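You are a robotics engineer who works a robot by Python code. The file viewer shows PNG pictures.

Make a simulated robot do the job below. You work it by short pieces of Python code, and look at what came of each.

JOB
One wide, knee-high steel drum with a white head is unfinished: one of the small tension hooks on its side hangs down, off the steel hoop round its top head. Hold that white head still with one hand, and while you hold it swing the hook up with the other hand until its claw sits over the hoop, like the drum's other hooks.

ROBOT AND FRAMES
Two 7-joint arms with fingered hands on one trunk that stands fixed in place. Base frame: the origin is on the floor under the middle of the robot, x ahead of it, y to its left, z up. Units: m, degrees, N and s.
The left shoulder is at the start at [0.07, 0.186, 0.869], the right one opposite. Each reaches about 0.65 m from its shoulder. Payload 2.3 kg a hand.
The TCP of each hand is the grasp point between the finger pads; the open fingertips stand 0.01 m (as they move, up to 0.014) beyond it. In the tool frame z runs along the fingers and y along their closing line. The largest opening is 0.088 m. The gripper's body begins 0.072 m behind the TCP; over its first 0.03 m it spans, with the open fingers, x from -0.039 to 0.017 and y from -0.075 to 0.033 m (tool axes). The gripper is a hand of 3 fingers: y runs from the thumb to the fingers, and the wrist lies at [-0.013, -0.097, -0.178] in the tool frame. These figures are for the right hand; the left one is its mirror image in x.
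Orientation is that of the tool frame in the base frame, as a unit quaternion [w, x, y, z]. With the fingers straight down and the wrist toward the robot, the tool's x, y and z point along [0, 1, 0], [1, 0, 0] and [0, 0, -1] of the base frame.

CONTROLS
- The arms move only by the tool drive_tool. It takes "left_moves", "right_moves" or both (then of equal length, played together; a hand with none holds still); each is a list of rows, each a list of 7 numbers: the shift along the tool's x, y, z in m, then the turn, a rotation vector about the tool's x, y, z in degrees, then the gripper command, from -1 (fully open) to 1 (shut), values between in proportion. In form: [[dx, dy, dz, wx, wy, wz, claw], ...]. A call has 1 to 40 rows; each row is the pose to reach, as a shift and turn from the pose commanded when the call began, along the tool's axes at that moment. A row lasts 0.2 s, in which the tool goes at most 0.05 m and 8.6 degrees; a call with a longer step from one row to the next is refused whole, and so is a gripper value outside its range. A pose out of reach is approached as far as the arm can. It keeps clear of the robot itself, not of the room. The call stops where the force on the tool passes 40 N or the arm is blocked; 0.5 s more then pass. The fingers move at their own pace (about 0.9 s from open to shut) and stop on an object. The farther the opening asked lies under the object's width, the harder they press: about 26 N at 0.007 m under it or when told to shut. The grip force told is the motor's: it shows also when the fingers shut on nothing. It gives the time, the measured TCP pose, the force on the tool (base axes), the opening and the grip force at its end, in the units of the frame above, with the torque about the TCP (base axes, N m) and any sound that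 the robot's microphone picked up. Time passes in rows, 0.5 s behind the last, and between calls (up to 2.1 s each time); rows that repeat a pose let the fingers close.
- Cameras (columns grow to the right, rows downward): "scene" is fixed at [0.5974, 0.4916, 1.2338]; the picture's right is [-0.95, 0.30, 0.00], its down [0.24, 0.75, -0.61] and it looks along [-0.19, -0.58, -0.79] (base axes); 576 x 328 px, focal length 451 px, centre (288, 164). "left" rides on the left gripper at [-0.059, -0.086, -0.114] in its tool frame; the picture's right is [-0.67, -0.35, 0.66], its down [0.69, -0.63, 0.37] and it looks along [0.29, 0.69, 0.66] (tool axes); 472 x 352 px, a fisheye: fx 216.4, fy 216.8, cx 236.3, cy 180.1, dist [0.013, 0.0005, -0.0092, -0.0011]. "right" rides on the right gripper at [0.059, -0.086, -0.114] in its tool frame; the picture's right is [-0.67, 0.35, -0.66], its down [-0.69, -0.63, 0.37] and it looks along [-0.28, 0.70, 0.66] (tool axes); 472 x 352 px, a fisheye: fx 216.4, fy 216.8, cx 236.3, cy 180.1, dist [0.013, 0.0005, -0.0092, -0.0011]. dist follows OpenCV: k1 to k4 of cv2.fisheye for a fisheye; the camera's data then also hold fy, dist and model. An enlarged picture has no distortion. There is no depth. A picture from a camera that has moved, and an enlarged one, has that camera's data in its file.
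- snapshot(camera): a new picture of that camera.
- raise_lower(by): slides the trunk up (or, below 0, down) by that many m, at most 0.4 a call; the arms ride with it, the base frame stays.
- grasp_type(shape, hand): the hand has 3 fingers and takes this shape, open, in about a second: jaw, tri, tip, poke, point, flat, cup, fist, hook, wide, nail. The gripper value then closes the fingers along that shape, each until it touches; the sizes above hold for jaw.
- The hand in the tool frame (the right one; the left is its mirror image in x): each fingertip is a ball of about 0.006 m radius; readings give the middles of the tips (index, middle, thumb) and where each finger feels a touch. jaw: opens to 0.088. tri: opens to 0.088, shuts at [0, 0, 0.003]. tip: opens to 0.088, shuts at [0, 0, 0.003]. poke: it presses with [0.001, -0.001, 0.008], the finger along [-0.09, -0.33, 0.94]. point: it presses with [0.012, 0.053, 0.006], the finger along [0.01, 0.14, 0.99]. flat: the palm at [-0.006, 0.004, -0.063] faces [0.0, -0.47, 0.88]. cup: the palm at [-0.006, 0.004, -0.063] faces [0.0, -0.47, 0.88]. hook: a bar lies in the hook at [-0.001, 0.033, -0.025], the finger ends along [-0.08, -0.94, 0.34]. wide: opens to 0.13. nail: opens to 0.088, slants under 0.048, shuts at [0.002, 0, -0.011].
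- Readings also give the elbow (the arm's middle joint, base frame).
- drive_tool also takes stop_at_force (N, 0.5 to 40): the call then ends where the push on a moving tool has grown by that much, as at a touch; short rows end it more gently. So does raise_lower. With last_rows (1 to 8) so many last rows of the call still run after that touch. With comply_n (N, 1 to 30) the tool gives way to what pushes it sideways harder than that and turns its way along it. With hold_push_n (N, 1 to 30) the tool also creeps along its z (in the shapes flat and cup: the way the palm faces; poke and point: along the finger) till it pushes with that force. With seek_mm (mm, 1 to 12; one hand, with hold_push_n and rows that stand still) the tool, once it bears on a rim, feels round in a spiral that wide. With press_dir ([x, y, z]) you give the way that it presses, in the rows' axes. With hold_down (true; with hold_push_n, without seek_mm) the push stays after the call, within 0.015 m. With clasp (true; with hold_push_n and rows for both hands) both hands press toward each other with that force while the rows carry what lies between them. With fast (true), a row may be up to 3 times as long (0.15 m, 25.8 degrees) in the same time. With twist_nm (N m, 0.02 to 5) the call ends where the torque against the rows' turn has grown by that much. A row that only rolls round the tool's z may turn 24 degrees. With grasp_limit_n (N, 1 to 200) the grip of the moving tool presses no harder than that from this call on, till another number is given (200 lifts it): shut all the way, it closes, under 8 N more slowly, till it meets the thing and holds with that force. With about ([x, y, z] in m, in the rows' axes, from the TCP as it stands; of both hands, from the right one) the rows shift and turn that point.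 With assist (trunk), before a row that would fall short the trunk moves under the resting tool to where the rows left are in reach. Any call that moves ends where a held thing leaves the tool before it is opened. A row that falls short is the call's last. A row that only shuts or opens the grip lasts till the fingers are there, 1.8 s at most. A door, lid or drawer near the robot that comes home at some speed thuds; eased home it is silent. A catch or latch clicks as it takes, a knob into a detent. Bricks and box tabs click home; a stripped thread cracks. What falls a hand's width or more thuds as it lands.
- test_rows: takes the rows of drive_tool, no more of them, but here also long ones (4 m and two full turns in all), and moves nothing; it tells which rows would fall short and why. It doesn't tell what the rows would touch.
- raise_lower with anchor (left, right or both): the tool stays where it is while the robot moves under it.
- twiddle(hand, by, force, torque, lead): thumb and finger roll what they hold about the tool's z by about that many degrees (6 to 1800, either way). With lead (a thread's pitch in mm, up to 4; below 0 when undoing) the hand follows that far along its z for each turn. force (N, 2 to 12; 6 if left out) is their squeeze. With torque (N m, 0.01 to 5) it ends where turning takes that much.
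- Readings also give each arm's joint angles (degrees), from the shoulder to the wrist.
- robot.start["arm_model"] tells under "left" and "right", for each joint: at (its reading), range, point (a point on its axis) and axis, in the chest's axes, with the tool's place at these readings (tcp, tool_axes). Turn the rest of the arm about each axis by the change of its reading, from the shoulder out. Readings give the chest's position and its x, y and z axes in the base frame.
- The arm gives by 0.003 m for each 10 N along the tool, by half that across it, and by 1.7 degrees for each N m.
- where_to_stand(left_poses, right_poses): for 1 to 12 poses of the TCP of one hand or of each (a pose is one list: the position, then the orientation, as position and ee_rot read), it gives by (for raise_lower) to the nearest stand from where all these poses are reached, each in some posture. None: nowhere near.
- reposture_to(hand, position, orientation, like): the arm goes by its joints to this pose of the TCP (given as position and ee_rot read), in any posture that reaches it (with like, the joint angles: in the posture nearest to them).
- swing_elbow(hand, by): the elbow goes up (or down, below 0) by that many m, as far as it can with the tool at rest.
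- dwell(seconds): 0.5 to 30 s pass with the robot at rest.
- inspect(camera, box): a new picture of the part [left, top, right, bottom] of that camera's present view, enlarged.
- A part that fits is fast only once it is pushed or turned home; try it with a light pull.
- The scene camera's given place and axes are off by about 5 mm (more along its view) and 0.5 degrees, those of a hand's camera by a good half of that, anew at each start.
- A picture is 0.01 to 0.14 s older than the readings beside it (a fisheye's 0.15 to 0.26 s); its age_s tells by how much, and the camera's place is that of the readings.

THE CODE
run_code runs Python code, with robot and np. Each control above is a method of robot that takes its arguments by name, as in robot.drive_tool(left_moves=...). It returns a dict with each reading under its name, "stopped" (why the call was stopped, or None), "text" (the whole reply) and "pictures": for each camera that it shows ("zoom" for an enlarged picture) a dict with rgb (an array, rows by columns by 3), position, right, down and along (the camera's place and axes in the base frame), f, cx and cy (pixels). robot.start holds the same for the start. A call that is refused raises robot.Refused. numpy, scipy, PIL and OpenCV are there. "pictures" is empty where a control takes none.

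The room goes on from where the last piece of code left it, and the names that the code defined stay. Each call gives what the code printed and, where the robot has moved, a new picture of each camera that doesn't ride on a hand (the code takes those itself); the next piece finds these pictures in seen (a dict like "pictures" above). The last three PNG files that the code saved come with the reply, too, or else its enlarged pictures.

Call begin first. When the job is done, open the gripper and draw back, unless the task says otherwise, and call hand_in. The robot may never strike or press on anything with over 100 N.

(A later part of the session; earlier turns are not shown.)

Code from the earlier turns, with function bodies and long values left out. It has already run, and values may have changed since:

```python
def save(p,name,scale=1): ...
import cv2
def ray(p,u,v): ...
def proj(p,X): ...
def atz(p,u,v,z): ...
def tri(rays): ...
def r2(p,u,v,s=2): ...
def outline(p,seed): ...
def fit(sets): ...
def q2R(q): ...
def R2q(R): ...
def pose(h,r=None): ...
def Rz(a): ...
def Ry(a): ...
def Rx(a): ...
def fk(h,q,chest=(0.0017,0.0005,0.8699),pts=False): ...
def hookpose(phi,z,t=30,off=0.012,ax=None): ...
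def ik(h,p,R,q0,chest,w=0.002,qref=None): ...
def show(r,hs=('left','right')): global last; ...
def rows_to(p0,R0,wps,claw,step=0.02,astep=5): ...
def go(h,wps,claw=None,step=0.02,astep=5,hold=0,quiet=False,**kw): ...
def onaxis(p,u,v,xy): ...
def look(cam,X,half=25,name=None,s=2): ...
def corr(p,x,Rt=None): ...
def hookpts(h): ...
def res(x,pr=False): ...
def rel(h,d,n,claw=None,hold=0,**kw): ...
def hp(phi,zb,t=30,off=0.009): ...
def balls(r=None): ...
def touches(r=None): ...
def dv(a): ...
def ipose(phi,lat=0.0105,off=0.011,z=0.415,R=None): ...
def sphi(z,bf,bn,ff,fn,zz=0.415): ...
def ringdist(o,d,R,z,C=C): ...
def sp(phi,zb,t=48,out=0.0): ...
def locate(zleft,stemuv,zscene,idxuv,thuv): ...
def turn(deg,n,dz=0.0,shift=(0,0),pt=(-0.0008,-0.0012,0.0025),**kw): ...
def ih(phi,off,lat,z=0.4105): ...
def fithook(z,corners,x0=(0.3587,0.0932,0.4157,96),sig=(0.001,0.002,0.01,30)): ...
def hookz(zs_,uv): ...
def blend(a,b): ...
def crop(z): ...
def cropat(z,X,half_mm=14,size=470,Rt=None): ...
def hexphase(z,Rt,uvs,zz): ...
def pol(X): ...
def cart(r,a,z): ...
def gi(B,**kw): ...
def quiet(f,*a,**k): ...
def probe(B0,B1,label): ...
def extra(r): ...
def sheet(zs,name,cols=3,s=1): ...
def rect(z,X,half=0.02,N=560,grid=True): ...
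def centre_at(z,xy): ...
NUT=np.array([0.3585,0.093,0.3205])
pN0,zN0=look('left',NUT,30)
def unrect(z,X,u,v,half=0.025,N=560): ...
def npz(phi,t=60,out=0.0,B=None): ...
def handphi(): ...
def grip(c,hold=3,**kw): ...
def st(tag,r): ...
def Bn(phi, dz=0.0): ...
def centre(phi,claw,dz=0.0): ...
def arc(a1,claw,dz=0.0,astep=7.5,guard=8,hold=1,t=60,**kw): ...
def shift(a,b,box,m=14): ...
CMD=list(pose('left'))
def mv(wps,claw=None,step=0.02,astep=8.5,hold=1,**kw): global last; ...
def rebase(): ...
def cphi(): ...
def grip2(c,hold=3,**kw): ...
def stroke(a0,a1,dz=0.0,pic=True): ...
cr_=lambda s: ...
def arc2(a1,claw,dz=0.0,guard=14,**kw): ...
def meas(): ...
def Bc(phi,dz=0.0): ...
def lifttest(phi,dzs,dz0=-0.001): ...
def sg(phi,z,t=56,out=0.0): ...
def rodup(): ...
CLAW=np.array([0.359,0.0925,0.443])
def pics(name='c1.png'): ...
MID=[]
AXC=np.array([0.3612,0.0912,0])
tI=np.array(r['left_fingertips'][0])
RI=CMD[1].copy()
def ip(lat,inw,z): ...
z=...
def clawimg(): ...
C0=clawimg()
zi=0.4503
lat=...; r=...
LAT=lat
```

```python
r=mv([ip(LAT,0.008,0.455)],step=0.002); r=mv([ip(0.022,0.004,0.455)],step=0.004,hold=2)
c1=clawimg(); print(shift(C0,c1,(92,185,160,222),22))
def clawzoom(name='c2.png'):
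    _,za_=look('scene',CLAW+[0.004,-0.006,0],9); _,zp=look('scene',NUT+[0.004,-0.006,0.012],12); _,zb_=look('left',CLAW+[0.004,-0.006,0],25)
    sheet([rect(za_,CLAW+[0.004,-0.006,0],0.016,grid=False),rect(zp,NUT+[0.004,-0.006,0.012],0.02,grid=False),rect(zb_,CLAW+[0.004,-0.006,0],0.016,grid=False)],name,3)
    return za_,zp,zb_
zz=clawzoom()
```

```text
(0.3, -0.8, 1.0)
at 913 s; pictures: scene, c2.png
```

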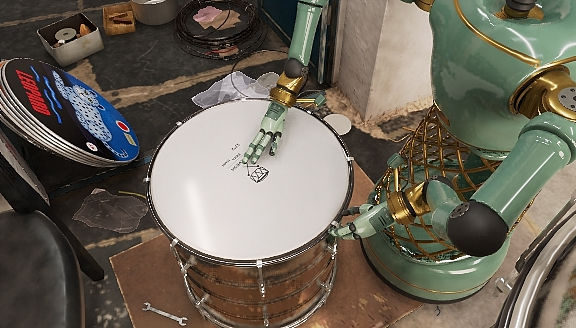

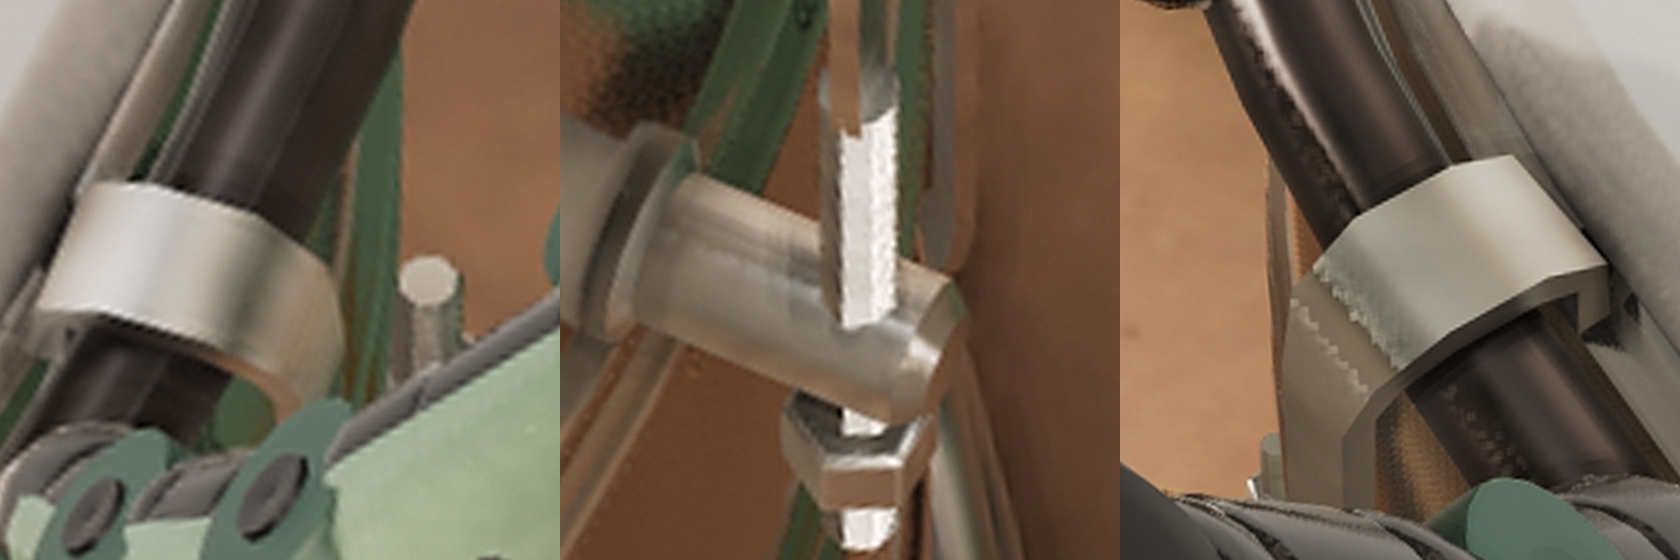

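```python
def top(z,X,az,half=0.02,N=560):
    o=np.array(z['position']); g=np.linspace(-half,half,N); U,V=np.meshgrid(g,g)
    P=np.array(X)+U[...,None]*dv(az-90)-V[...,None]*dv(az)-o
    w=P@np.array(z['along'])
    u=z['cx']+z['f']*(P@np.array(z['right']))/w; v=z['cy']+z.get('fy',z['f'])*(P@np.array(z['down']))/w
    im=cv2.remap(z['rgb'],u.astype(np.float32),v.astype(np.float32),cv2.INTER_CUBIC)
    for k in range(0,N,70):
        for k2 in range(0,N,10): im[k2:k2+2,k]=(0,255,0); im[k,k2:k2+2]=(0,255,0)
    return {'rgb':im}
_,zw=look('left',CLAW+[0.004,-0.006,0],45)
sheet([top(zz[0],[0.364,0.086,0.446],-55),top(zz[1],[0.364,0.086,0.333],-55),top(zw,[0.364,0.086,0.446],-55)],'c2.png',3)
```

```text
at 913 s; pictures: c2.png
```

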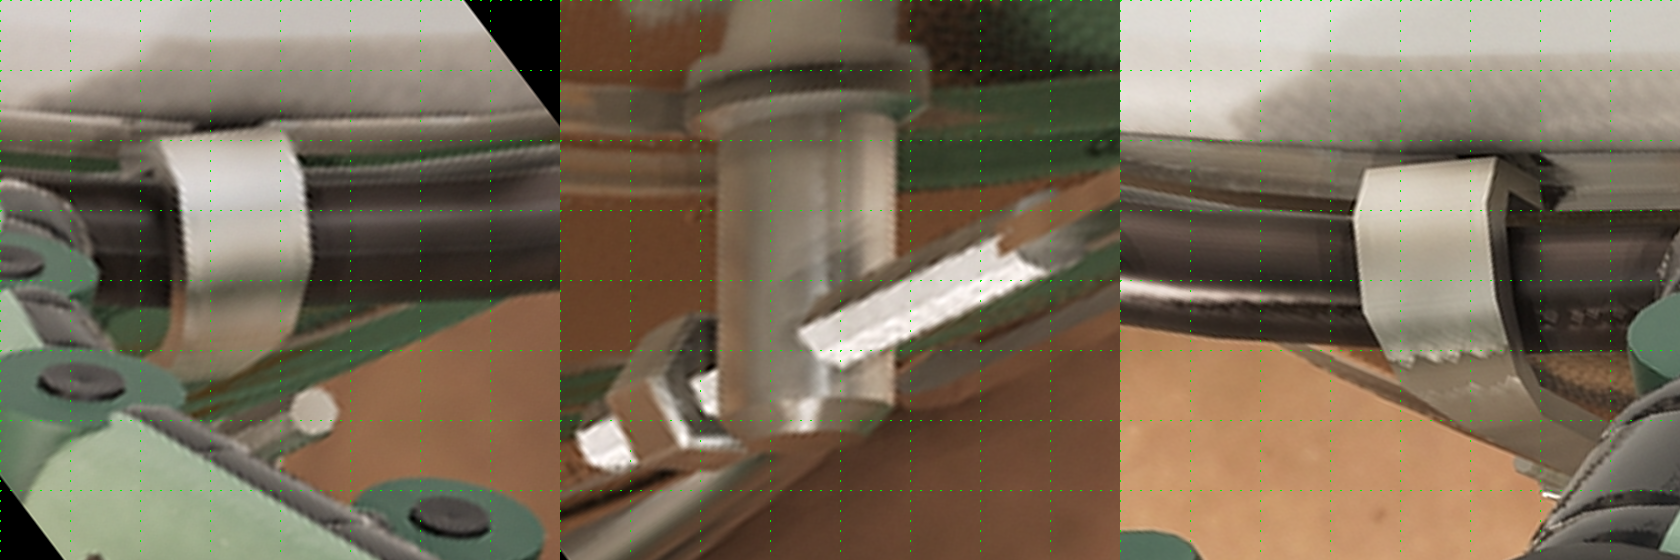

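```python
INW=0.0035
r=mv([ip(0.014,INW,0.452)],step=0.003)
for z in np.arange(0.4505,0.441,-0.0008):
    r=mv([ip(0.014,INW,z)],step=0.001,hold=1)
    t=touches(r); print(round(z,4),r['left_force'],None if t[0] is None else np.round(t[0]-balls(r)[0],4),[x is not None for x in t])
    if any(x is not None for x in t) or r['left_force'][2]>2: break
ZI=z+0.0012
r=mv([ip(0.014,INW,ZI)],step=0.001,hold=1)
def topl():
    _,zw=look('left',CLAW+[0.004,-0.006,0],45); return top(zw,[0.364,0.086,0.446],-55), rect(zw,CLAW,0.02)
a,b=topl(); sheet([a,b],'c2.png',2)
```

```text
0.4505 [1.0, 0.1, 0.4] None [False, False, False]
0.4497 [-0.2, -0.8, 0.7] None [False, False, False]
0.4489 [-0.5, 0.4, -0.5] None [False, False, False]
0.4481 [0.2, -0.2, 0.1] None [False, False, False]
0.4473 [-0.3, 1.7, 2.1] [ 0.0049 -0.0016 -0.0054] [True, False, False]
at 919 s; pictures: scene, c2.png
```

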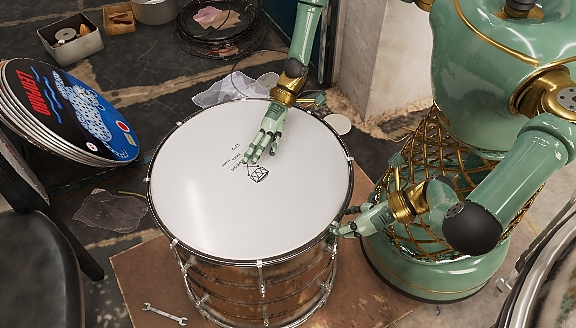

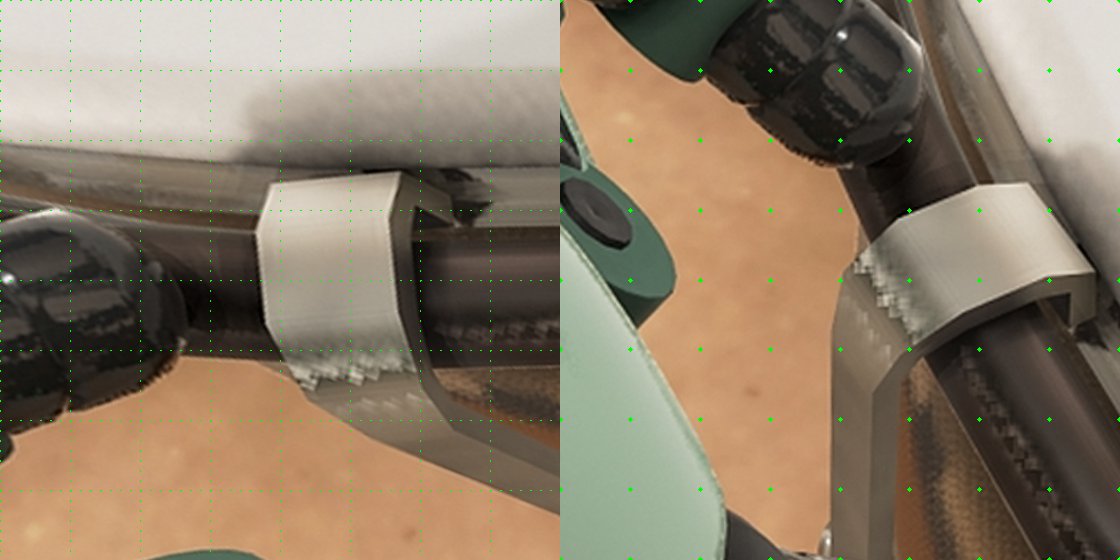

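```python
ZI=0.4481; views=[]; n=0
for lat in np.arange(0.0115,0.003,-0.0005):
    r=mv([ip(lat,INW,ZI)],step=0.001,hold=1)
    t=touches(r); d=None if t[0] is None else t[0]-balls(r)[0]
    print(round(lat,4),r['left_force'],None if d is None else np.round(1000*np.array([d@dv(35),d@dv(-55),d[2]]),1))
    if d is not None and d@dv(35)<-0.001 or n: 
        n+=1; views.append(topl()[0])
    if n>=3 or np.linalg.norm(r['left_force'])>4: break
LAT=lat
if not views: views.append(topl()[0])
sheet(views,'c2.png',3)
```

```text
0.0115 [-1.3, -0.3, -0.5] None
0.011 [-0.6, -0.1, -0.4] None
0.0105 [-0.2, 0.0, 0.6] None
0.01 [0.1, 0.1, -0.4] None
0.0095 [-0.6, -0.8, -0.5] None
0.009 [-0.4, 0.2, 0.5] None
0.0085 [0.3, 0.2, 0.3] [ 0.6  2.5 -4.1]
0.008 [1.1, 0.6, -1.1] [-4.6  1.2 -1.3]
0.0075 [0.6, 1.2, 1.8] [-1.9  1.1 -3. ]
0.007 [0.9, 0.2, -0.1] [-4.2  2.1 -2. ]
at 927 s; pictures: scene, c2.png
```

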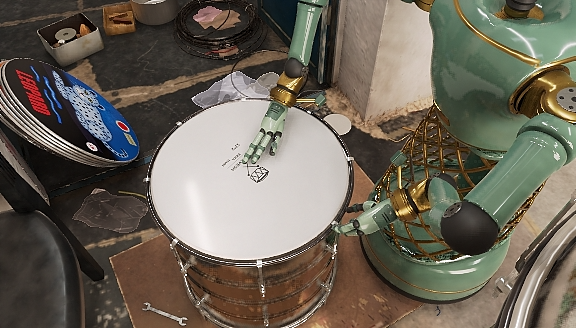

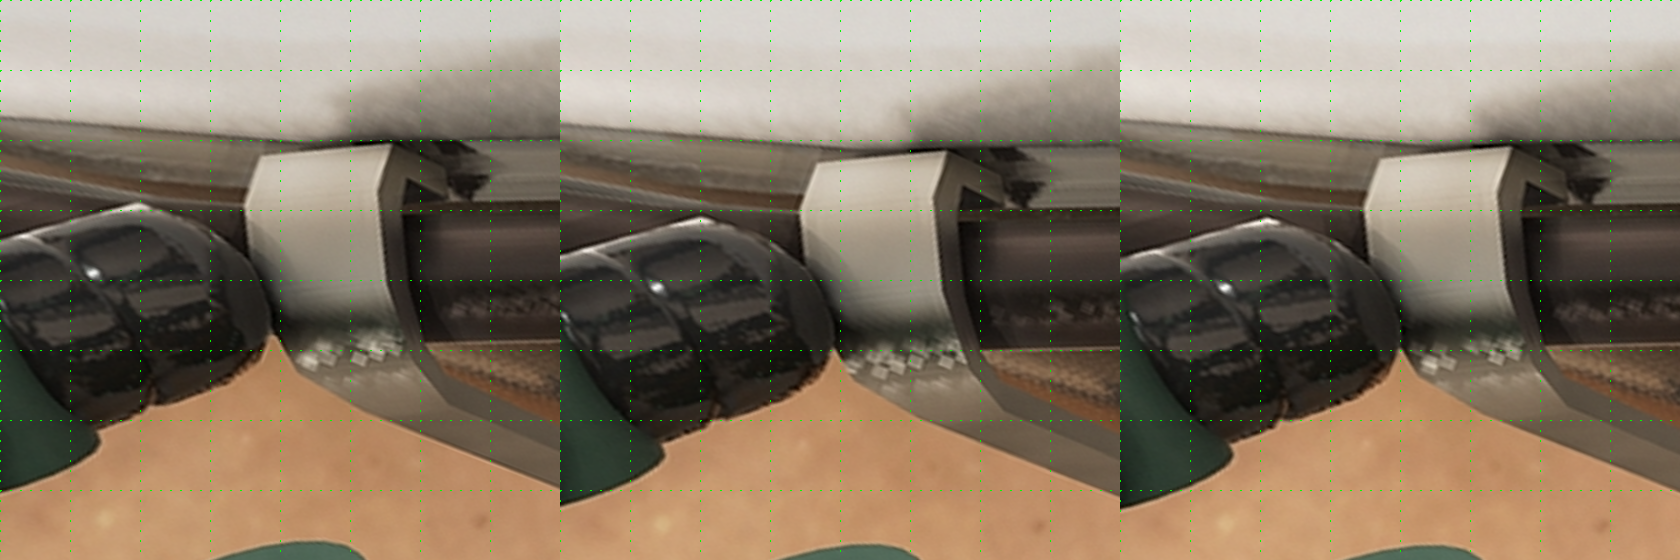

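```python
views=[]
for lat in (0.0065,0.006,0.0055):
    r=mv([ip(lat,INW+0.0004,ZI-0.0002)],step=0.001,hold=2)
    t=touches(r); d=None if t[0] is None else t[0]-balls(r)[0]
    print(round(lat,4),r['left_force'],None if d is None else np.round(1000*np.array([d@dv(35),d@dv(-55),d[2]]),1))
    views.append(topl()[0])
    if np.linalg.norm(r['left_force'])>4.5: break
LAT=lat
sheet(views,'c2.png',3)
```

```text
0.0065 [0.9, 1.2, 1.6] [-3.1  0.6 -3.4]
0.006 [1.3, 1.7, 2.1] [-2.6 -0.3 -2.8]
0.0055 [1.2, 1.1, 2.8] [-3.6  0.6 -3. ]
at 929 s; pictures: scene, c2.png
```

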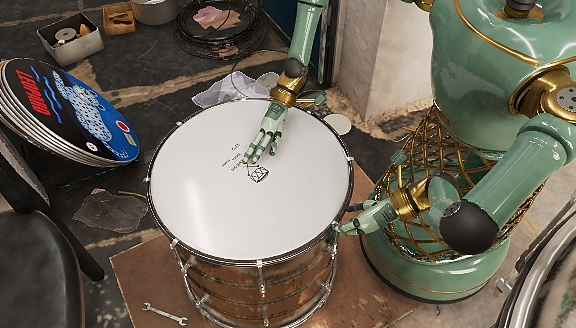

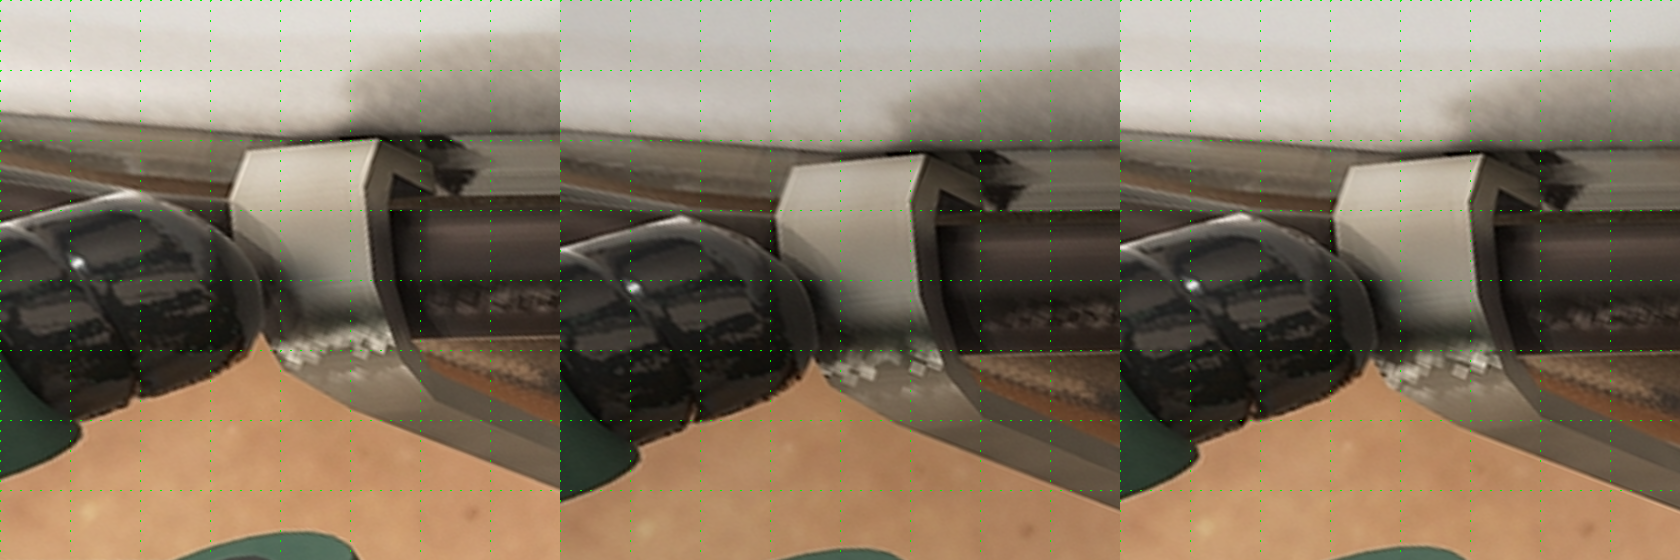

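```python
r=mv([ip(0.011,INW,ZI+0.001),ip(0.012,INW,0.455)],step=0.002,stop_at_force=8)
r=mv([npz(36,t=47,B=AXC+[0,0,0.456],out=0.03)],0.58,step=0.008,stop_at_force=8); st('out',r)
r=mv([npz(44,t=56,B=AXC+[0,0,0.376],out=0.03)],0.58,step=0.012,stop_at_force=8); st('down',r); print(r['left_elbow'])
rebase()
AXC=np.array([0.3606,0.0901,0])
r=mv([sg(44,0.376,56,0.0)],0.7,step=0.005,hold=3,stop_at_force=6); st('in',r)
X=np.array([0.359,0.0915,0.376])
_,za_=look('scene',X,18); _,zb_=look('left',X,35)
sheet([rect(za_,X,0.025),rect(zb_,X,0.025)],'c1.png',2)
```

```text
out phi 35.8 stop None F [-0.3, -0.5, -0.3] Tz -0.02 w 0.0164 mid [340.8 114.1 454.6] touch [None, None, None] RF 12.1
down phi 43.9 stop None F [0.4, 0.4, -0.3] Tz 0.0 w 0.0169 mid [339.1 111.1 375.3] touch [None, None, None] RF 10.6
[0.2366, 0.2794, 0.6256]
rebase 55 [-0.6 -0.5  0.4] [-0.01  0.21 -0.21] sd [0.6 0.9 0.9]
in phi 43.8 stop None F [-0.9, -0.7, 1.0] Tz 0.04 w 0.0121 mid [359.7  90.4 376. ] touch [None, None, None] RF 12.1
at 939 s; pictures: scene, c1.png
```

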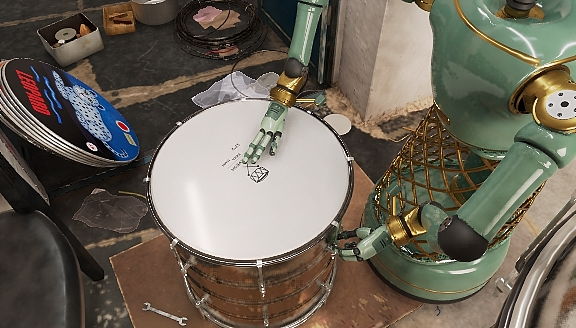

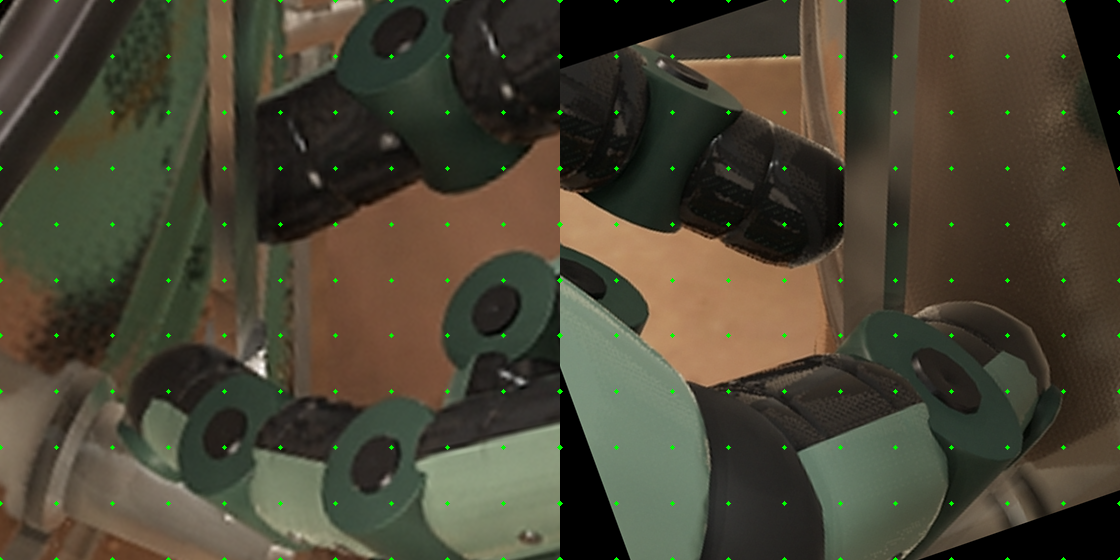

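```python
def topv():
    _,za_=look('scene',CLAW+[0.004,-0.006,0],11); return top(za_,[0.364,0.086,0.446],-55)
r=mv([sg(44,0.376,56,0.0004)],0.7,step=0.005)
v0=topv()
r=grip2(1,6,grasp_limit_n=3); st('close',r)
v1=topv()
_,za_=look('scene',X,18); _,zb_=look('left',X,35)
sheet([v0,v1,rect(za_,X,0.025)],'c1.png',3)
```

```text
close phi 43.8 stop None F [-2.2, -1.2, 1.3] Tz 0.0 w 0.0008 mid [360.2  89.7 375.5] touch [[362.3, 91.4, 376.2], None, [357.8, 88.4, 375.0]] RF 11.7
at 941 s; pictures: scene, c1.png
```

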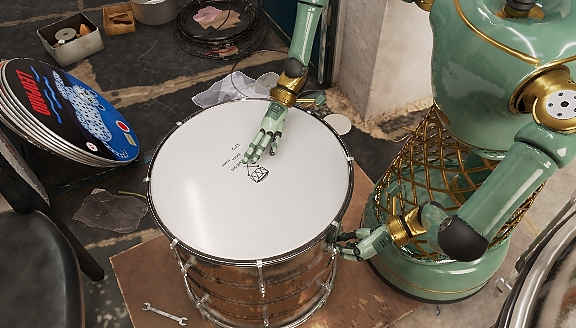

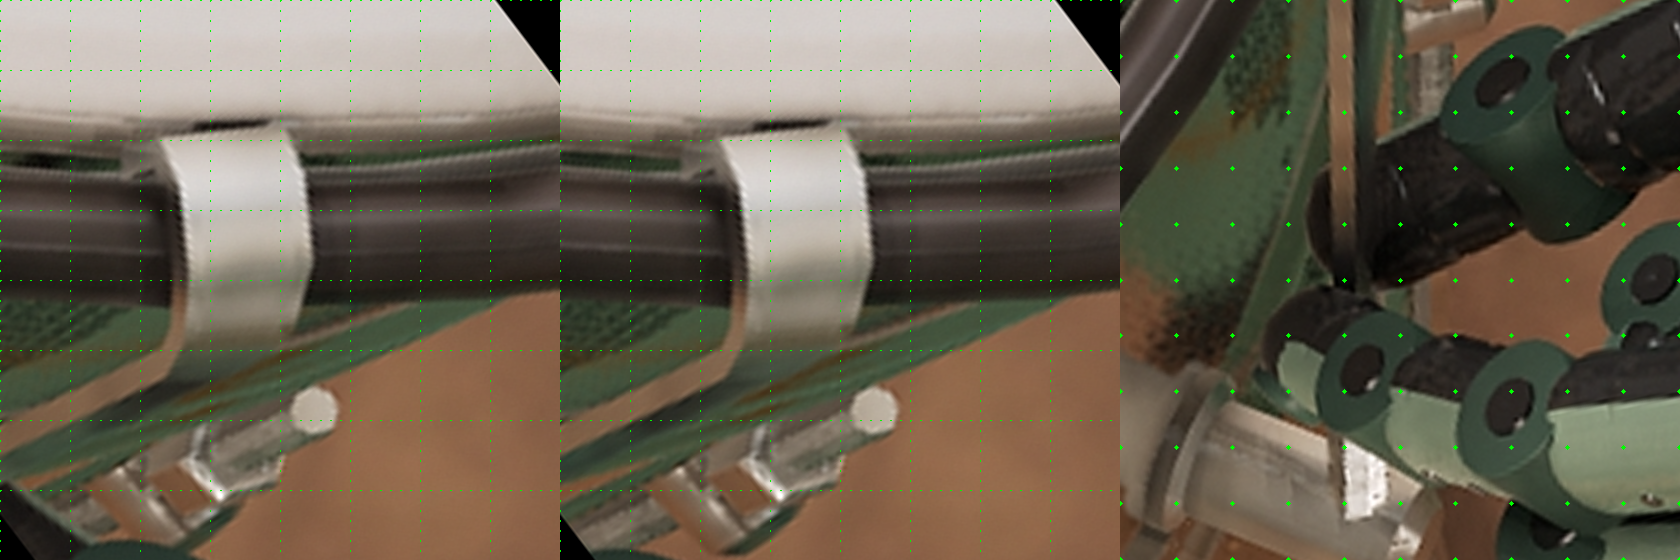

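```python
AXC=np.array([0.3601,0.0898,0])
r=mv([sg(44,0.3778,56,0.0004)],1,step=0.0007,hold=2); st('up',r); vs=[topv()]
for a in (41,38):
    r=mv([sg(a,0.3778,56,0.0004)],1,astep=1,hold=2); st('t',r); vs.append(topv())
sheet(vs,'c1.png',3)
```

```text
up phi 43.8 stop None F [-1.6, -1.7, 0.3] Tz 0.01 w 0.0007 mid [361.1  89.7 377.5] touch [[363.5, 91.4, 377.7], None, [358.1, 87.1, 376.7]] RF 11.4
t phi 41.3 stop None F [-0.7, -2.1, -0.3] Tz -0.01 w 0.0007 mid [359.4  90.  376.9] touch [[361.5, 91.4, 376.9], None, [357.4, 88.8, 377.4]] RF 11.3
t phi 38.1 stop None F [-1.1, -1.2, 0.5] Tz 0.0 w 0.0008 mid [358.6  88.9 378.1] touch [[362.5, 90.1, 378.8], None, [357.2, 87.4, 378.5]] RF 10.7
at 945 s; pictures: scene, c1.png
```

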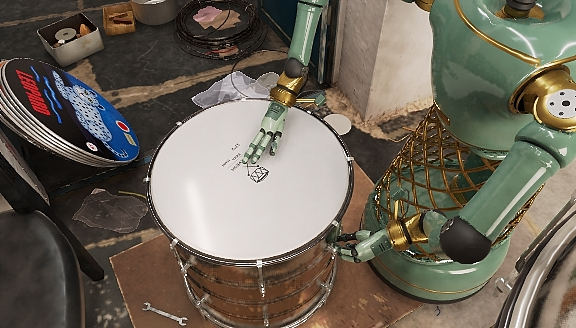

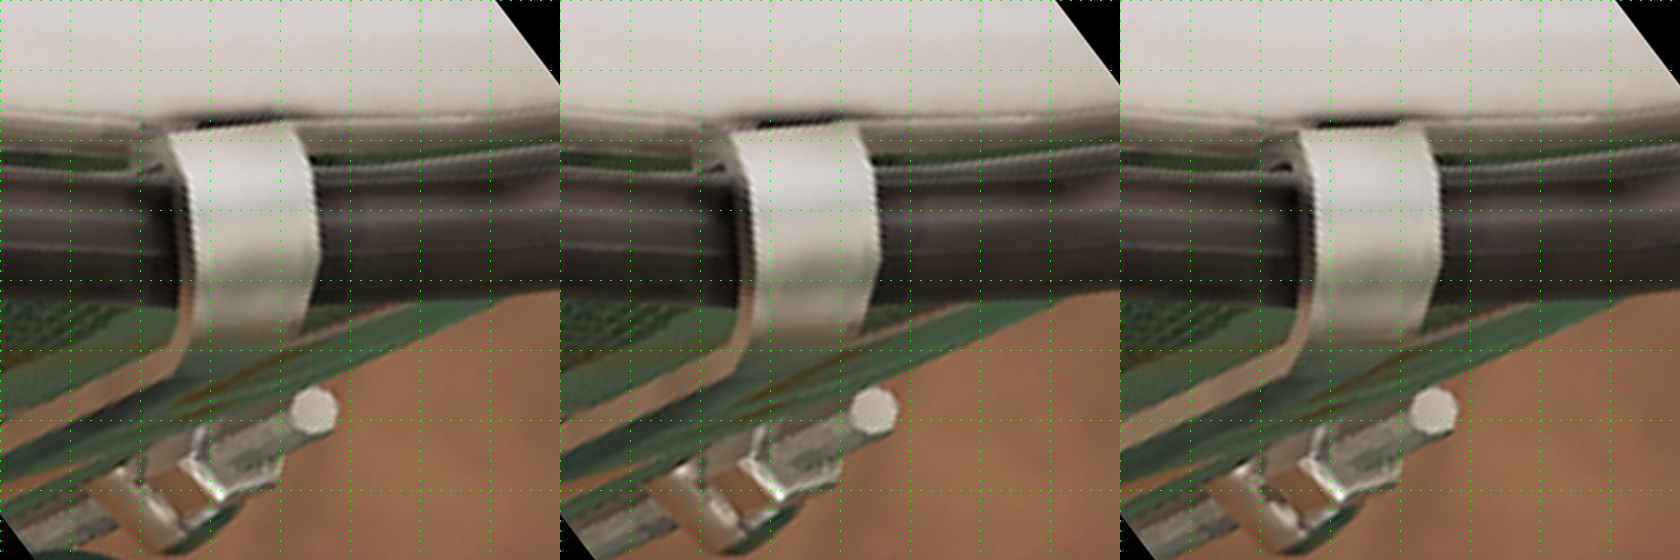

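```python
r=mv([sg(35,0.3778,56,0.0004)],1,astep=1,hold=2); st('t',r); vs=[topv()]
r=mv([sg(35,0.3752,56,0.0004)],1,step=0.0007,hold=2); st('down',r); vs.append(topv())
r=grip2(0.58,4); st('open',r); vs.append(topv())
sheet(vs,'c1.png',3)
```

```text
t phi 35.3 stop None F [-2.8, -1.4, 0.9] Tz 0.01 w 0.0008 mid [360.2  88.4 378.4] touch [[362.3, 90.7, 379.2], None, [359.2, 87.0, 377.9]] RF 11.3
down phi 35.2 stop None F [-1.9, -1.8, 1.4] Tz 0.01 w 0.0007 mid [360.1  88.4 375.9] touch [[362.6, 90.7, 375.4], None, [357.7, 86.4, 374.7]] RF 11.0
open phi 35.3 stop None F [0.3, -0.2, 0.4] Tz 0.01 w 0.0177 mid [359.6  89.3 374.9] touch [None, None, None] RF 11.9
at 950 s; pictures: scene, c1.png
```

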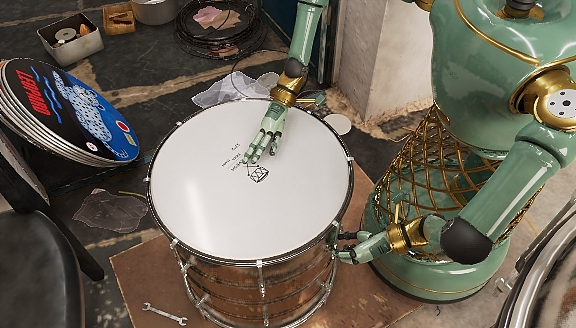

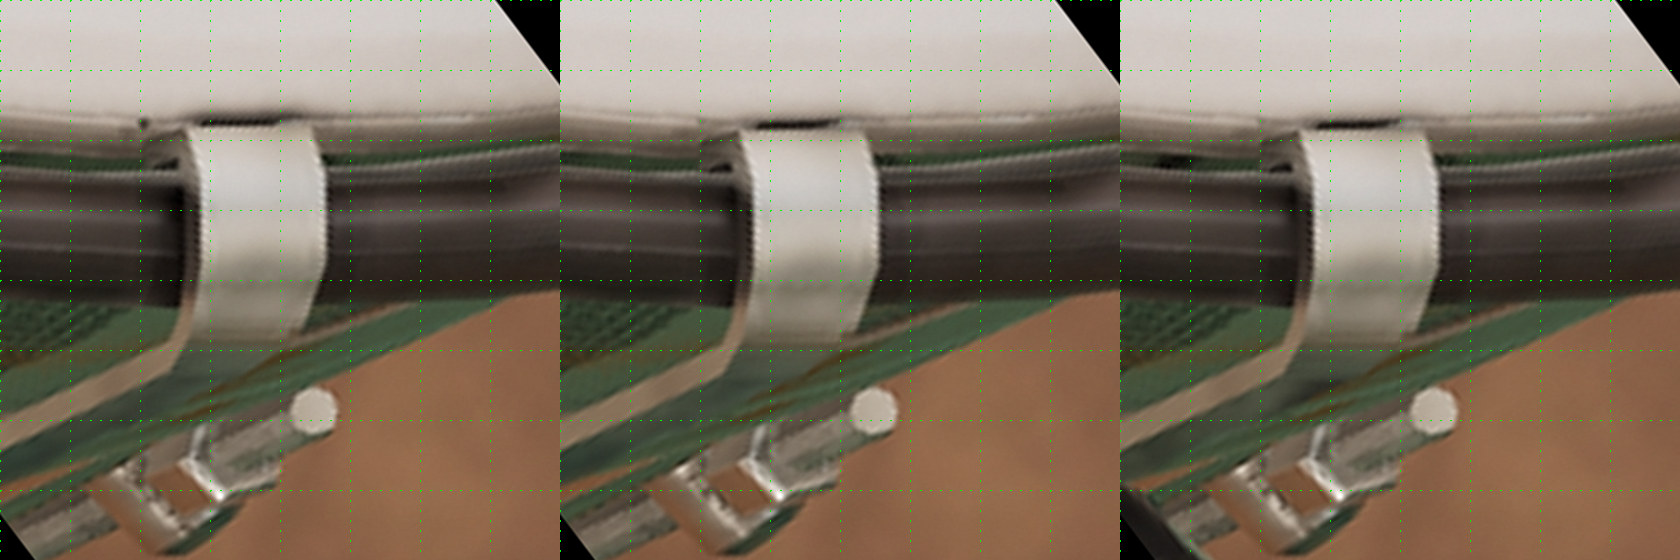

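```python
r=mv([sg(35,0.3752,56,0.028)],0.58,step=0.006,stop_at_force=8)
pREF=np.array([0.3414,0.1155,0.3238]); RREF=q2R([0.44,0.407,0.766,-0.234])
NUT2=NUT+np.array([0.0003,-0.0017,0])
r=mv([(pREF+[0.0003,-0.0017,0],RREF)],0.58,step=0.012,hold=2,stop_at_force=8); st('ref',r)
_,zQ0=look('left',NUT2,30)
print(zN0['position'],zQ0['position'],zN0['f'],zQ0['f'])
N0=rect(zN0,NUT,0.02,N=800,grid=False); Q0=rect(zQ0,NUT2,0.02,N=800,grid=False)
sheet([N0,Q0],'c1.png',2)
```

```text
ref phi 34.1 stop None F [0.0, -0.2, 0.0] Tz -0.02 w 0.0177 mid [342.6 111.  321.6] touch [None, None, None] RF 11.0
[0.2306 0.1263 0.4311] [0.232  0.1219 0.4315] 1579.7 1586.1
at 954 s; pictures: scene, c1.png
```

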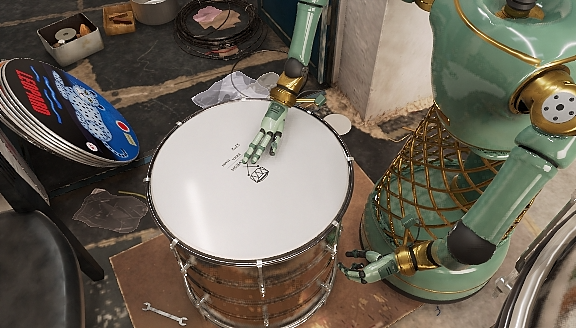

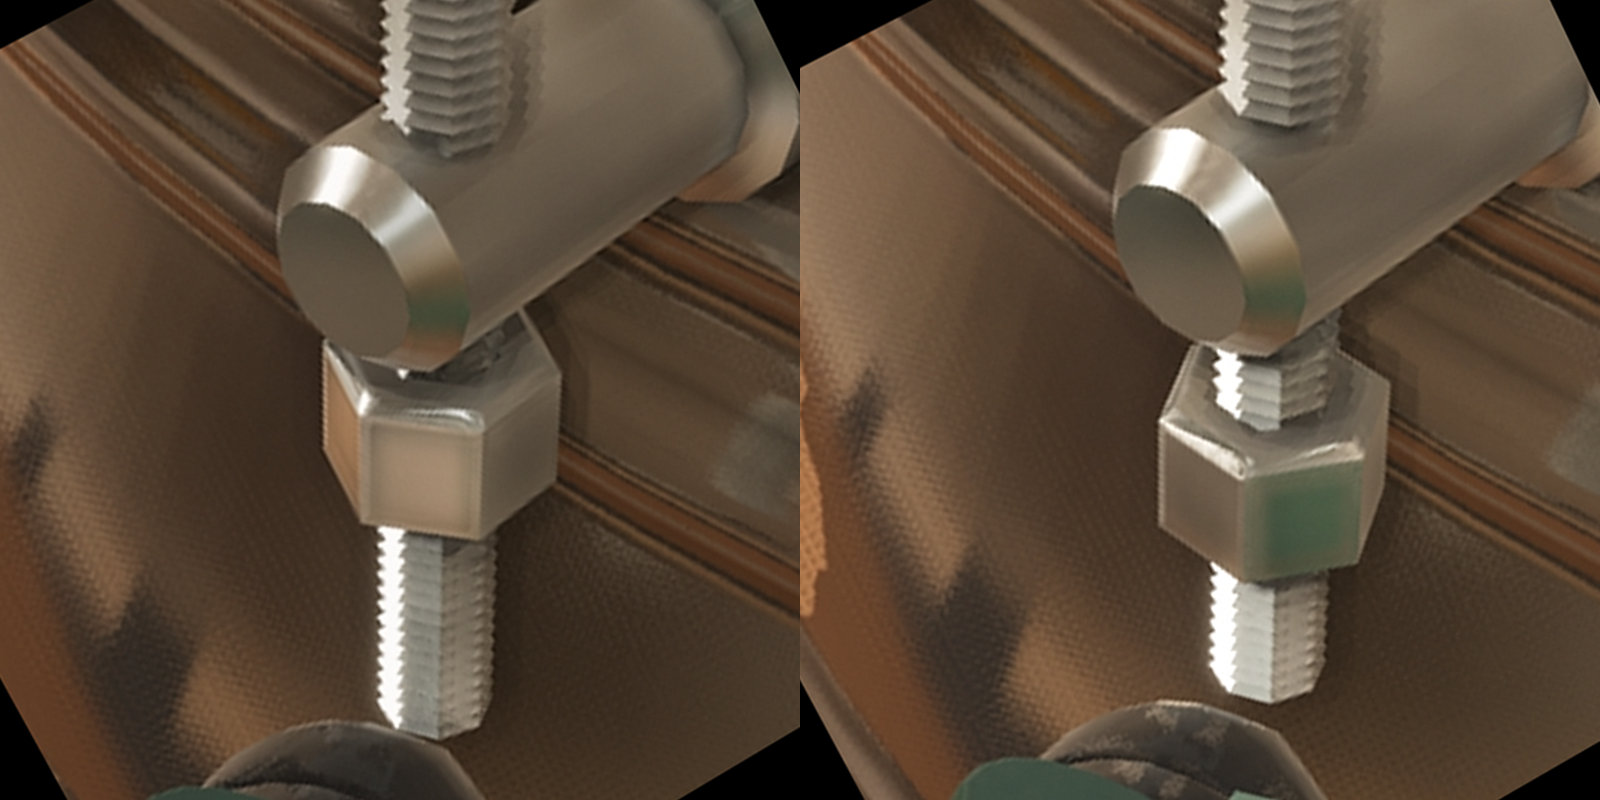

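```python
OFF=np.array([-0.0005,-0.002,0]); DZN=-0.0035
def stroke2(a0,a1,pic=False):
    global OFF,DZN
    m=(a0+a1)/2; log=[]; Fs=[]
    for tag,f in (('b',lambda:arc2(a0,0.58,DZN)),('close',lambda:grip2(1,4,grasp_limit_n=8)),('t1',lambda:arc2(m,1,DZN)),('t2',lambda:arc2(a1,1,DZN)),('open',lambda:grip2(0.58))):
        r=f(); extra(r)
        if r['stopped']: st(tag,r); print(log); return False
        if tag in('close','t1','t2'):
            t=touches(r); sep=None if (t[0] is None or t[2] is None) else round(float(np.linalg.norm(t[0]-t[2]))*1000,1)
            log.append((sep,r['left_force'],r['left_wrist_torque'][2])); Fs.append(r['left_force'])
        if tag=='t1' and pic: MID.append(rect(look('left',NUT2,30)[1],NUT2,0.015,280))
    F=np.mean(Fs,0); OFF=OFF+np.clip(0.0002*np.r_[F[:2],0],-0.0005,0.0005); DZN+=(a1-a0)/360*0.001
    print(log,'RF',r['right_force'][2],'OFF',np.round(OFF[:2]*1000,1),'elb',r['left_elbow'][1]); return True
r=mv([npz(34,B=Bc(34,DZN),out=0.026)],0.58,step=0.005,stop_at_force=8)
r=mv([npz(34,B=Bc(34,DZN))],0.58,step=0.005,stop_at_force=8); st('in',r)
MID=[]; nback=0
for k in range(4):
    if not stroke2(2,62,True): break
    nback+=1
sheet(MID,'c2.png',4)
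```

```text
in phi 34.0 stop None F [-1.0, 0.7, 0.1] Tz 0.02 w 0.0177 mid [360.4  89.2 314.4] touch [None, None, None] RF 12.1
[(10.4, [-1.3, 0.5, -1.1], 0.01), (10.6, [-2.8, 0.6, -0.1], -0.01), (10.4, [-2.1, 0.4, -0.6], 0.01)] RF 12.2 OFF [-0.9 -1.9] elb 0.202
[(9.9, [0.0, -0.1, 0.3], -0.01), (9.8, [-0.8, 2.0, 0.8], -0.01), (9.7, [-2.2, 1.3, -0.3], -0.01)] RF 11.5 OFF [-1.1 -1.7] elb 0.2047
[(10.5, [0.1, -0.7, -0.2], 0.0), (9.2, [1.5, -0.3, 1.0], 0.0), (10.1, [-0.3, 1.1, 1.4], -0.01)] RF 10.9 OFF [-1.  -1.7] elb 0.2051
[(10.7, [2.7, 0.2, 0.1], 0.0), (10.3, [1.0, 1.0, 0.3], 0.06), (10.6, [-1.9, 2.1, 0.6], 0.03)] RF 11.9 OFF [-0.9 -1.5] elb 0.2061
at 990 s; pictures: scene, c2.png
```

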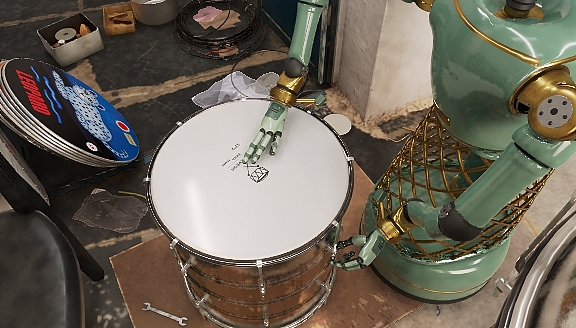

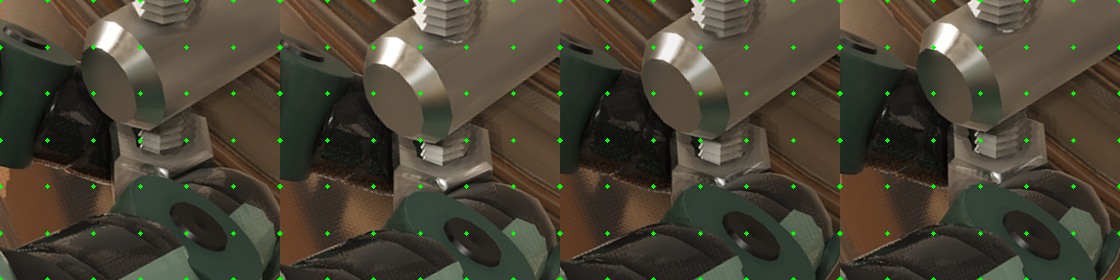

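```python
for k in range(8):
    if not stroke2(2,62): break
    nback+=1
_,zb_=look('left',NUT2,35); sheet([rect(zb_,NUT2,0.025),topv()],'c1.png',2); print(nback)
```

```text
[(9.7, [-1.2, -0.9, -0.4], 0.04), (9.5, [-0.8, 0.9, 0.0], -0.01), (9.9, [-2.8, 1.2, 0.2], 0.01)] RF 11.3 OFF [-1.2 -1.4] elb 0.2093
[(9.5, [1.6, -1.6, -0.8], 0.02), (10.4, [-2.8, 0.0, 0.8], 0.04), (11.2, [-1.1, 0.2, -0.8], 0.01)] RF 11.5 OFF [-1.4 -1.5] elb 0.2094
[(10.0, [1.1, -1.2, 0.1], 0.03), (9.8, [2.2, 0.5, 1.5], 0.0), (11.6, [1.6, 0.2, -0.4], -0.01)] RF 12.0 OFF [-1.1 -1.5] elb 0.2103
[(9.6, [-0.1, 0.7, -0.2], 0.04), (10.2, [1.0, -0.8, 0.2], -0.02), (10.3, [-0.7, 0.0, 0.9], -0.04)] RF 12.3 OFF [-1.  -1.5] elb 0.213
[(9.5, [0.5, -0.6, 0.2], -0.01), (9.5, [-0.8, 0.3, 0.4], 0.0), (9.2, [-1.7, -1.5, 0.3], -0.04)] RF 12.1 OFF [-1.2 -1.6] elb 0.2146
[(9.9, [-0.7, -0.4, 0.4], 0.02), (9.3, [-1.4, -0.1, 0.7], -0.02), (9.4, [-1.2, -1.6, -0.7], 0.01)] RF 12.4 OFF [-1.4 -1.8] elb 0.2159
[(10.4, [0.3, -1.7, -0.5], 0.0), (10.0, [-0.4, -0.7, 0.4], -0.02), (10.1, [-0.9, 1.0, 0.7], 0.02)] RF 12.5 OFF [-1.5 -1.9] elb 0.2124
[(10.8, [3.3, 0.6, -0.4], 0.0), (9.2, [-1.5, -0.2, 0.3], -0.02), (10.0, [-1.8, 0.9, -1.1], -0.04)] RF 12.6 OFF [-1.5 -1.8] elb 0.2196
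12
at 1060 s; pictures: scene, c1.png
```

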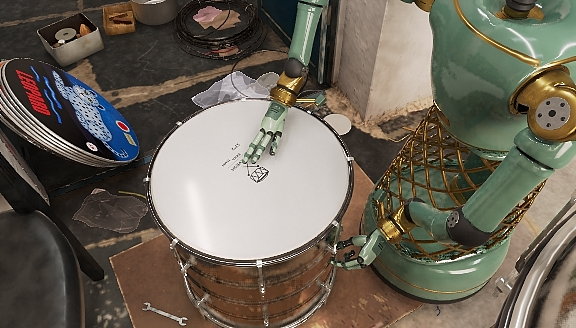

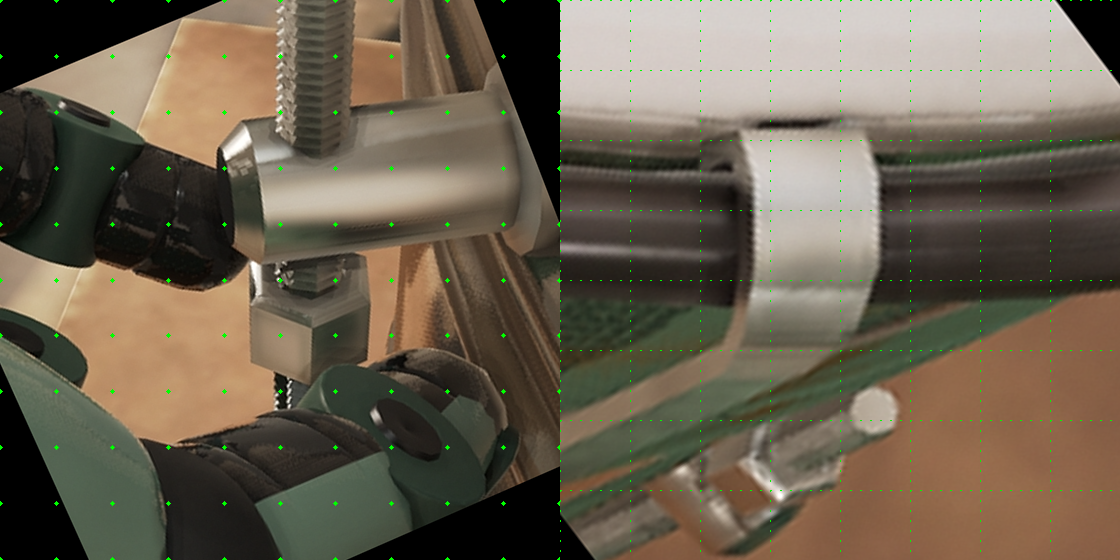

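```python
if nback==12:
  for k in range(8):
    if not stroke2(2,62): break
    nback+=1
_,zb_=look('left',NUT2,35); sheet([rect(zb_,NUT2,0.025),topv()],'c1.png',2); print(nback)
```

```text
[(9.6, [-1.6, -0.3, -0.1], 0.01), (10.4, [0.0, 0.6, -0.6], 0.02), (10.3, [-0.6, -0.8, -0.2], -0.01)] RF 12.2 OFF [-1.6 -1.8] elb 0.2185
[(9.8, [0.7, 0.5, -0.1], -0.01), (10.3, [-0.5, -0.1, 2.0], -0.01), (10.2, [-0.6, 0.1, 2.1], 0.02)] RF 11.6 OFF [-1.6 -1.8] elb 0.2193
[(10.4, [-0.1, 0.0, 0.8], -0.01), (10.3, [-1.5, 1.2, 1.0], 0.01), (10.4, [-2.2, -1.1, 1.5], -0.01)] RF 12.1 OFF [-1.9 -1.8] elb 0.2215
[(9.9, [1.1, 0.2, 0.4], 0.01), (9.4, [1.8, 1.4, 0.2], 0.01), (10.1, [-0.9, -1.4, -0.5], -0.02)] RF 12.0 OFF [-1.8 -1.8] elb 0.2246
[(9.8, [1.8, 0.2, -0.9], 0.03), (9.5, [1.4, 1.4, 0.1], 0.02), (9.1, [0.4, -0.4, -0.8], 0.01)] RF 12.1 OFF [-1.5 -1.7] elb 0.2237
[(10.2, [2.6, -0.8, 0.4], -0.01), (11.0, [1.8, -1.2, 0.2], -0.01), (10.6, [1.4, 0.6, -0.3], 0.02)] RF 11.5 OFF [-1.1 -1.8] elb 0.2232
[(9.6, [1.4, 0.4, 0.4], 0.03), (10.0, [0.2, 2.2, 0.5], -0.03), (9.3, [-2.5, 0.5, -0.7], -0.05)] RF 11.6 OFF [-1.2 -1.6] elb 0.2253
[(10.2, [2.0, 0.3, 0.8], 0.0), (11.0, [0.8, 0.5, -0.3], 0.02), (10.0, [-1.0, 0.4, 0.0], 0.01)] RF 12.6 OFF [-1.1 -1.5] elb 0.2252
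20
at 1130 s; pictures: scene, c1.png
```

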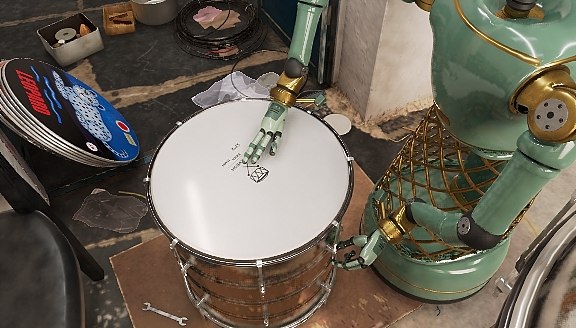

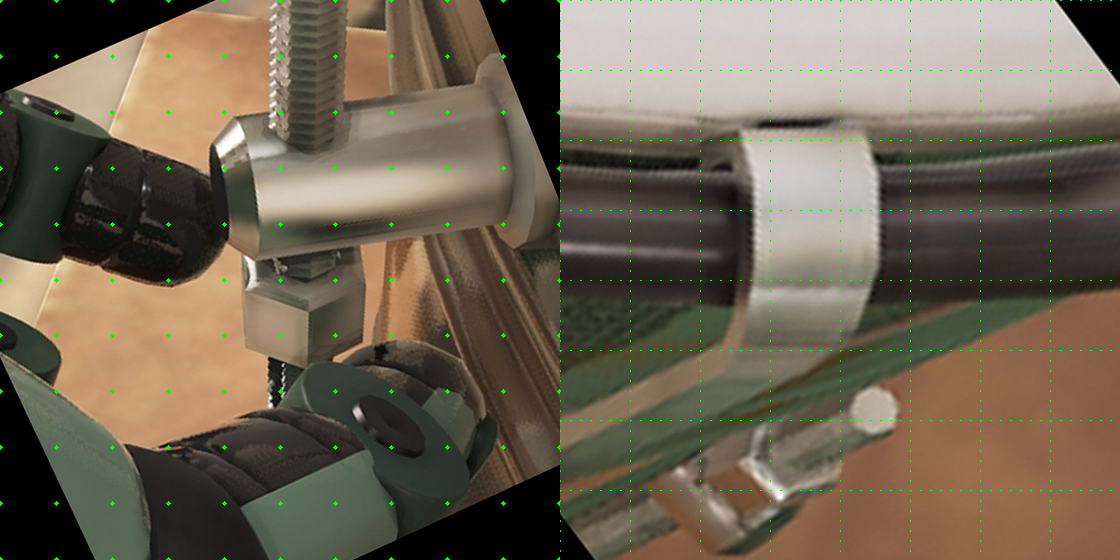

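```python
DZN-=0.0004
for k in range(7):
    if not stroke2(2,62): break
    nback+=1
def refpic():
    a=cphi()
    r=arc2(34,0.58,DZN)
    r=mv([npz(34,B=Bc(34,DZN),out=0.026)],0.58,step=0.006,stop_at_force=8)
    r=mv([(pREF+[0.0,-0.0005,0.0012],RREF)],0.58,step=0.004,hold=2,stop_at_force=8)
    _,z=look('left',NUT2,30); print(z['position'])
    return z
if nback==27:
    stroke2(2,31)
    zQ1=refpic(); Q1=rect(zQ1,NUT2,0.02,N=800,grid=False); sheet([N0,Q1],'c1.png',2)
```

```text
[(10.6, [-0.9, -0.9, 0.6], 0.01), (10.5, [-1.8, -1.9, -0.9], 0.02), (9.9, [-2.3, -2.1, 0.9], -0.04)] RF 13.5 OFF [-1.4 -1.8] elb 0.2298
[(10.1, [1.9, -0.2, 0.2], -0.01), (9.5, [0.7, -0.2, -0.2], 0.04), (10.2, [-0.8, 0.7, 0.8], -0.01)] RF 12.7 OFF [-1.3 -1.8] elb 0.2292
[(10.4, [1.8, -0.5, 0.2], 0.04), (10.8, [1.1, 0.9, 0.9], 0.02), (9.2, [-1.0, 1.7, -0.6], 0.0)] RF 11.5 OFF [-1.2 -1.7] elb 0.2281
[(9.8, [-0.1, -0.9, -0.4], 0.03), (10.3, [1.3, -0.9, 0.5], 0.0), (10.1, [0.8, 0.0, -0.3], 0.01)] RF 12.0 OFF [-1.  -1.8] elb 0.2319
[(10.0, [1.1, -1.0, -0.2], 0.02), (9.2, [0.0, -0.2, -0.1], 0.02), (9.3, [0.2, -0.1, 0.7], -0.01)] RF 12.2 OFF [-0.9 -1.9] elb 0.229
[(10.0, [-0.9, -1.9, 1.2], -0.02), (10.3, [-2.4, 0.2, 0.4], 0.02), (10.4, [-1.4, -2.3, 0.9], -0.02)] RF 11.8 OFF [-1.2 -2.1] elb 0.2313
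[(10.4, [-1.0, -0.2, -0.1], -0.01), (9.7, [-2.4, -1.5, 0.1], 0.03), (10.0, [-0.6, -1.9, 0.2], 0.01)] RF 11.4 OFF [-1.5 -2.4] elb 0.2329
[(11.3, [0.0, -1.6, -0.3], -0.02), (10.5, [-0.8, -2.7, -0.2], -0.02), (10.3, [-0.2, -2.5, 0.1], 0.03)] RF 11.1 OFF [-1.6 -2.8] elb 0.2943
[0.2299 0.1257 0.4335]
at 1202 s; pictures: scene, c1.png
```

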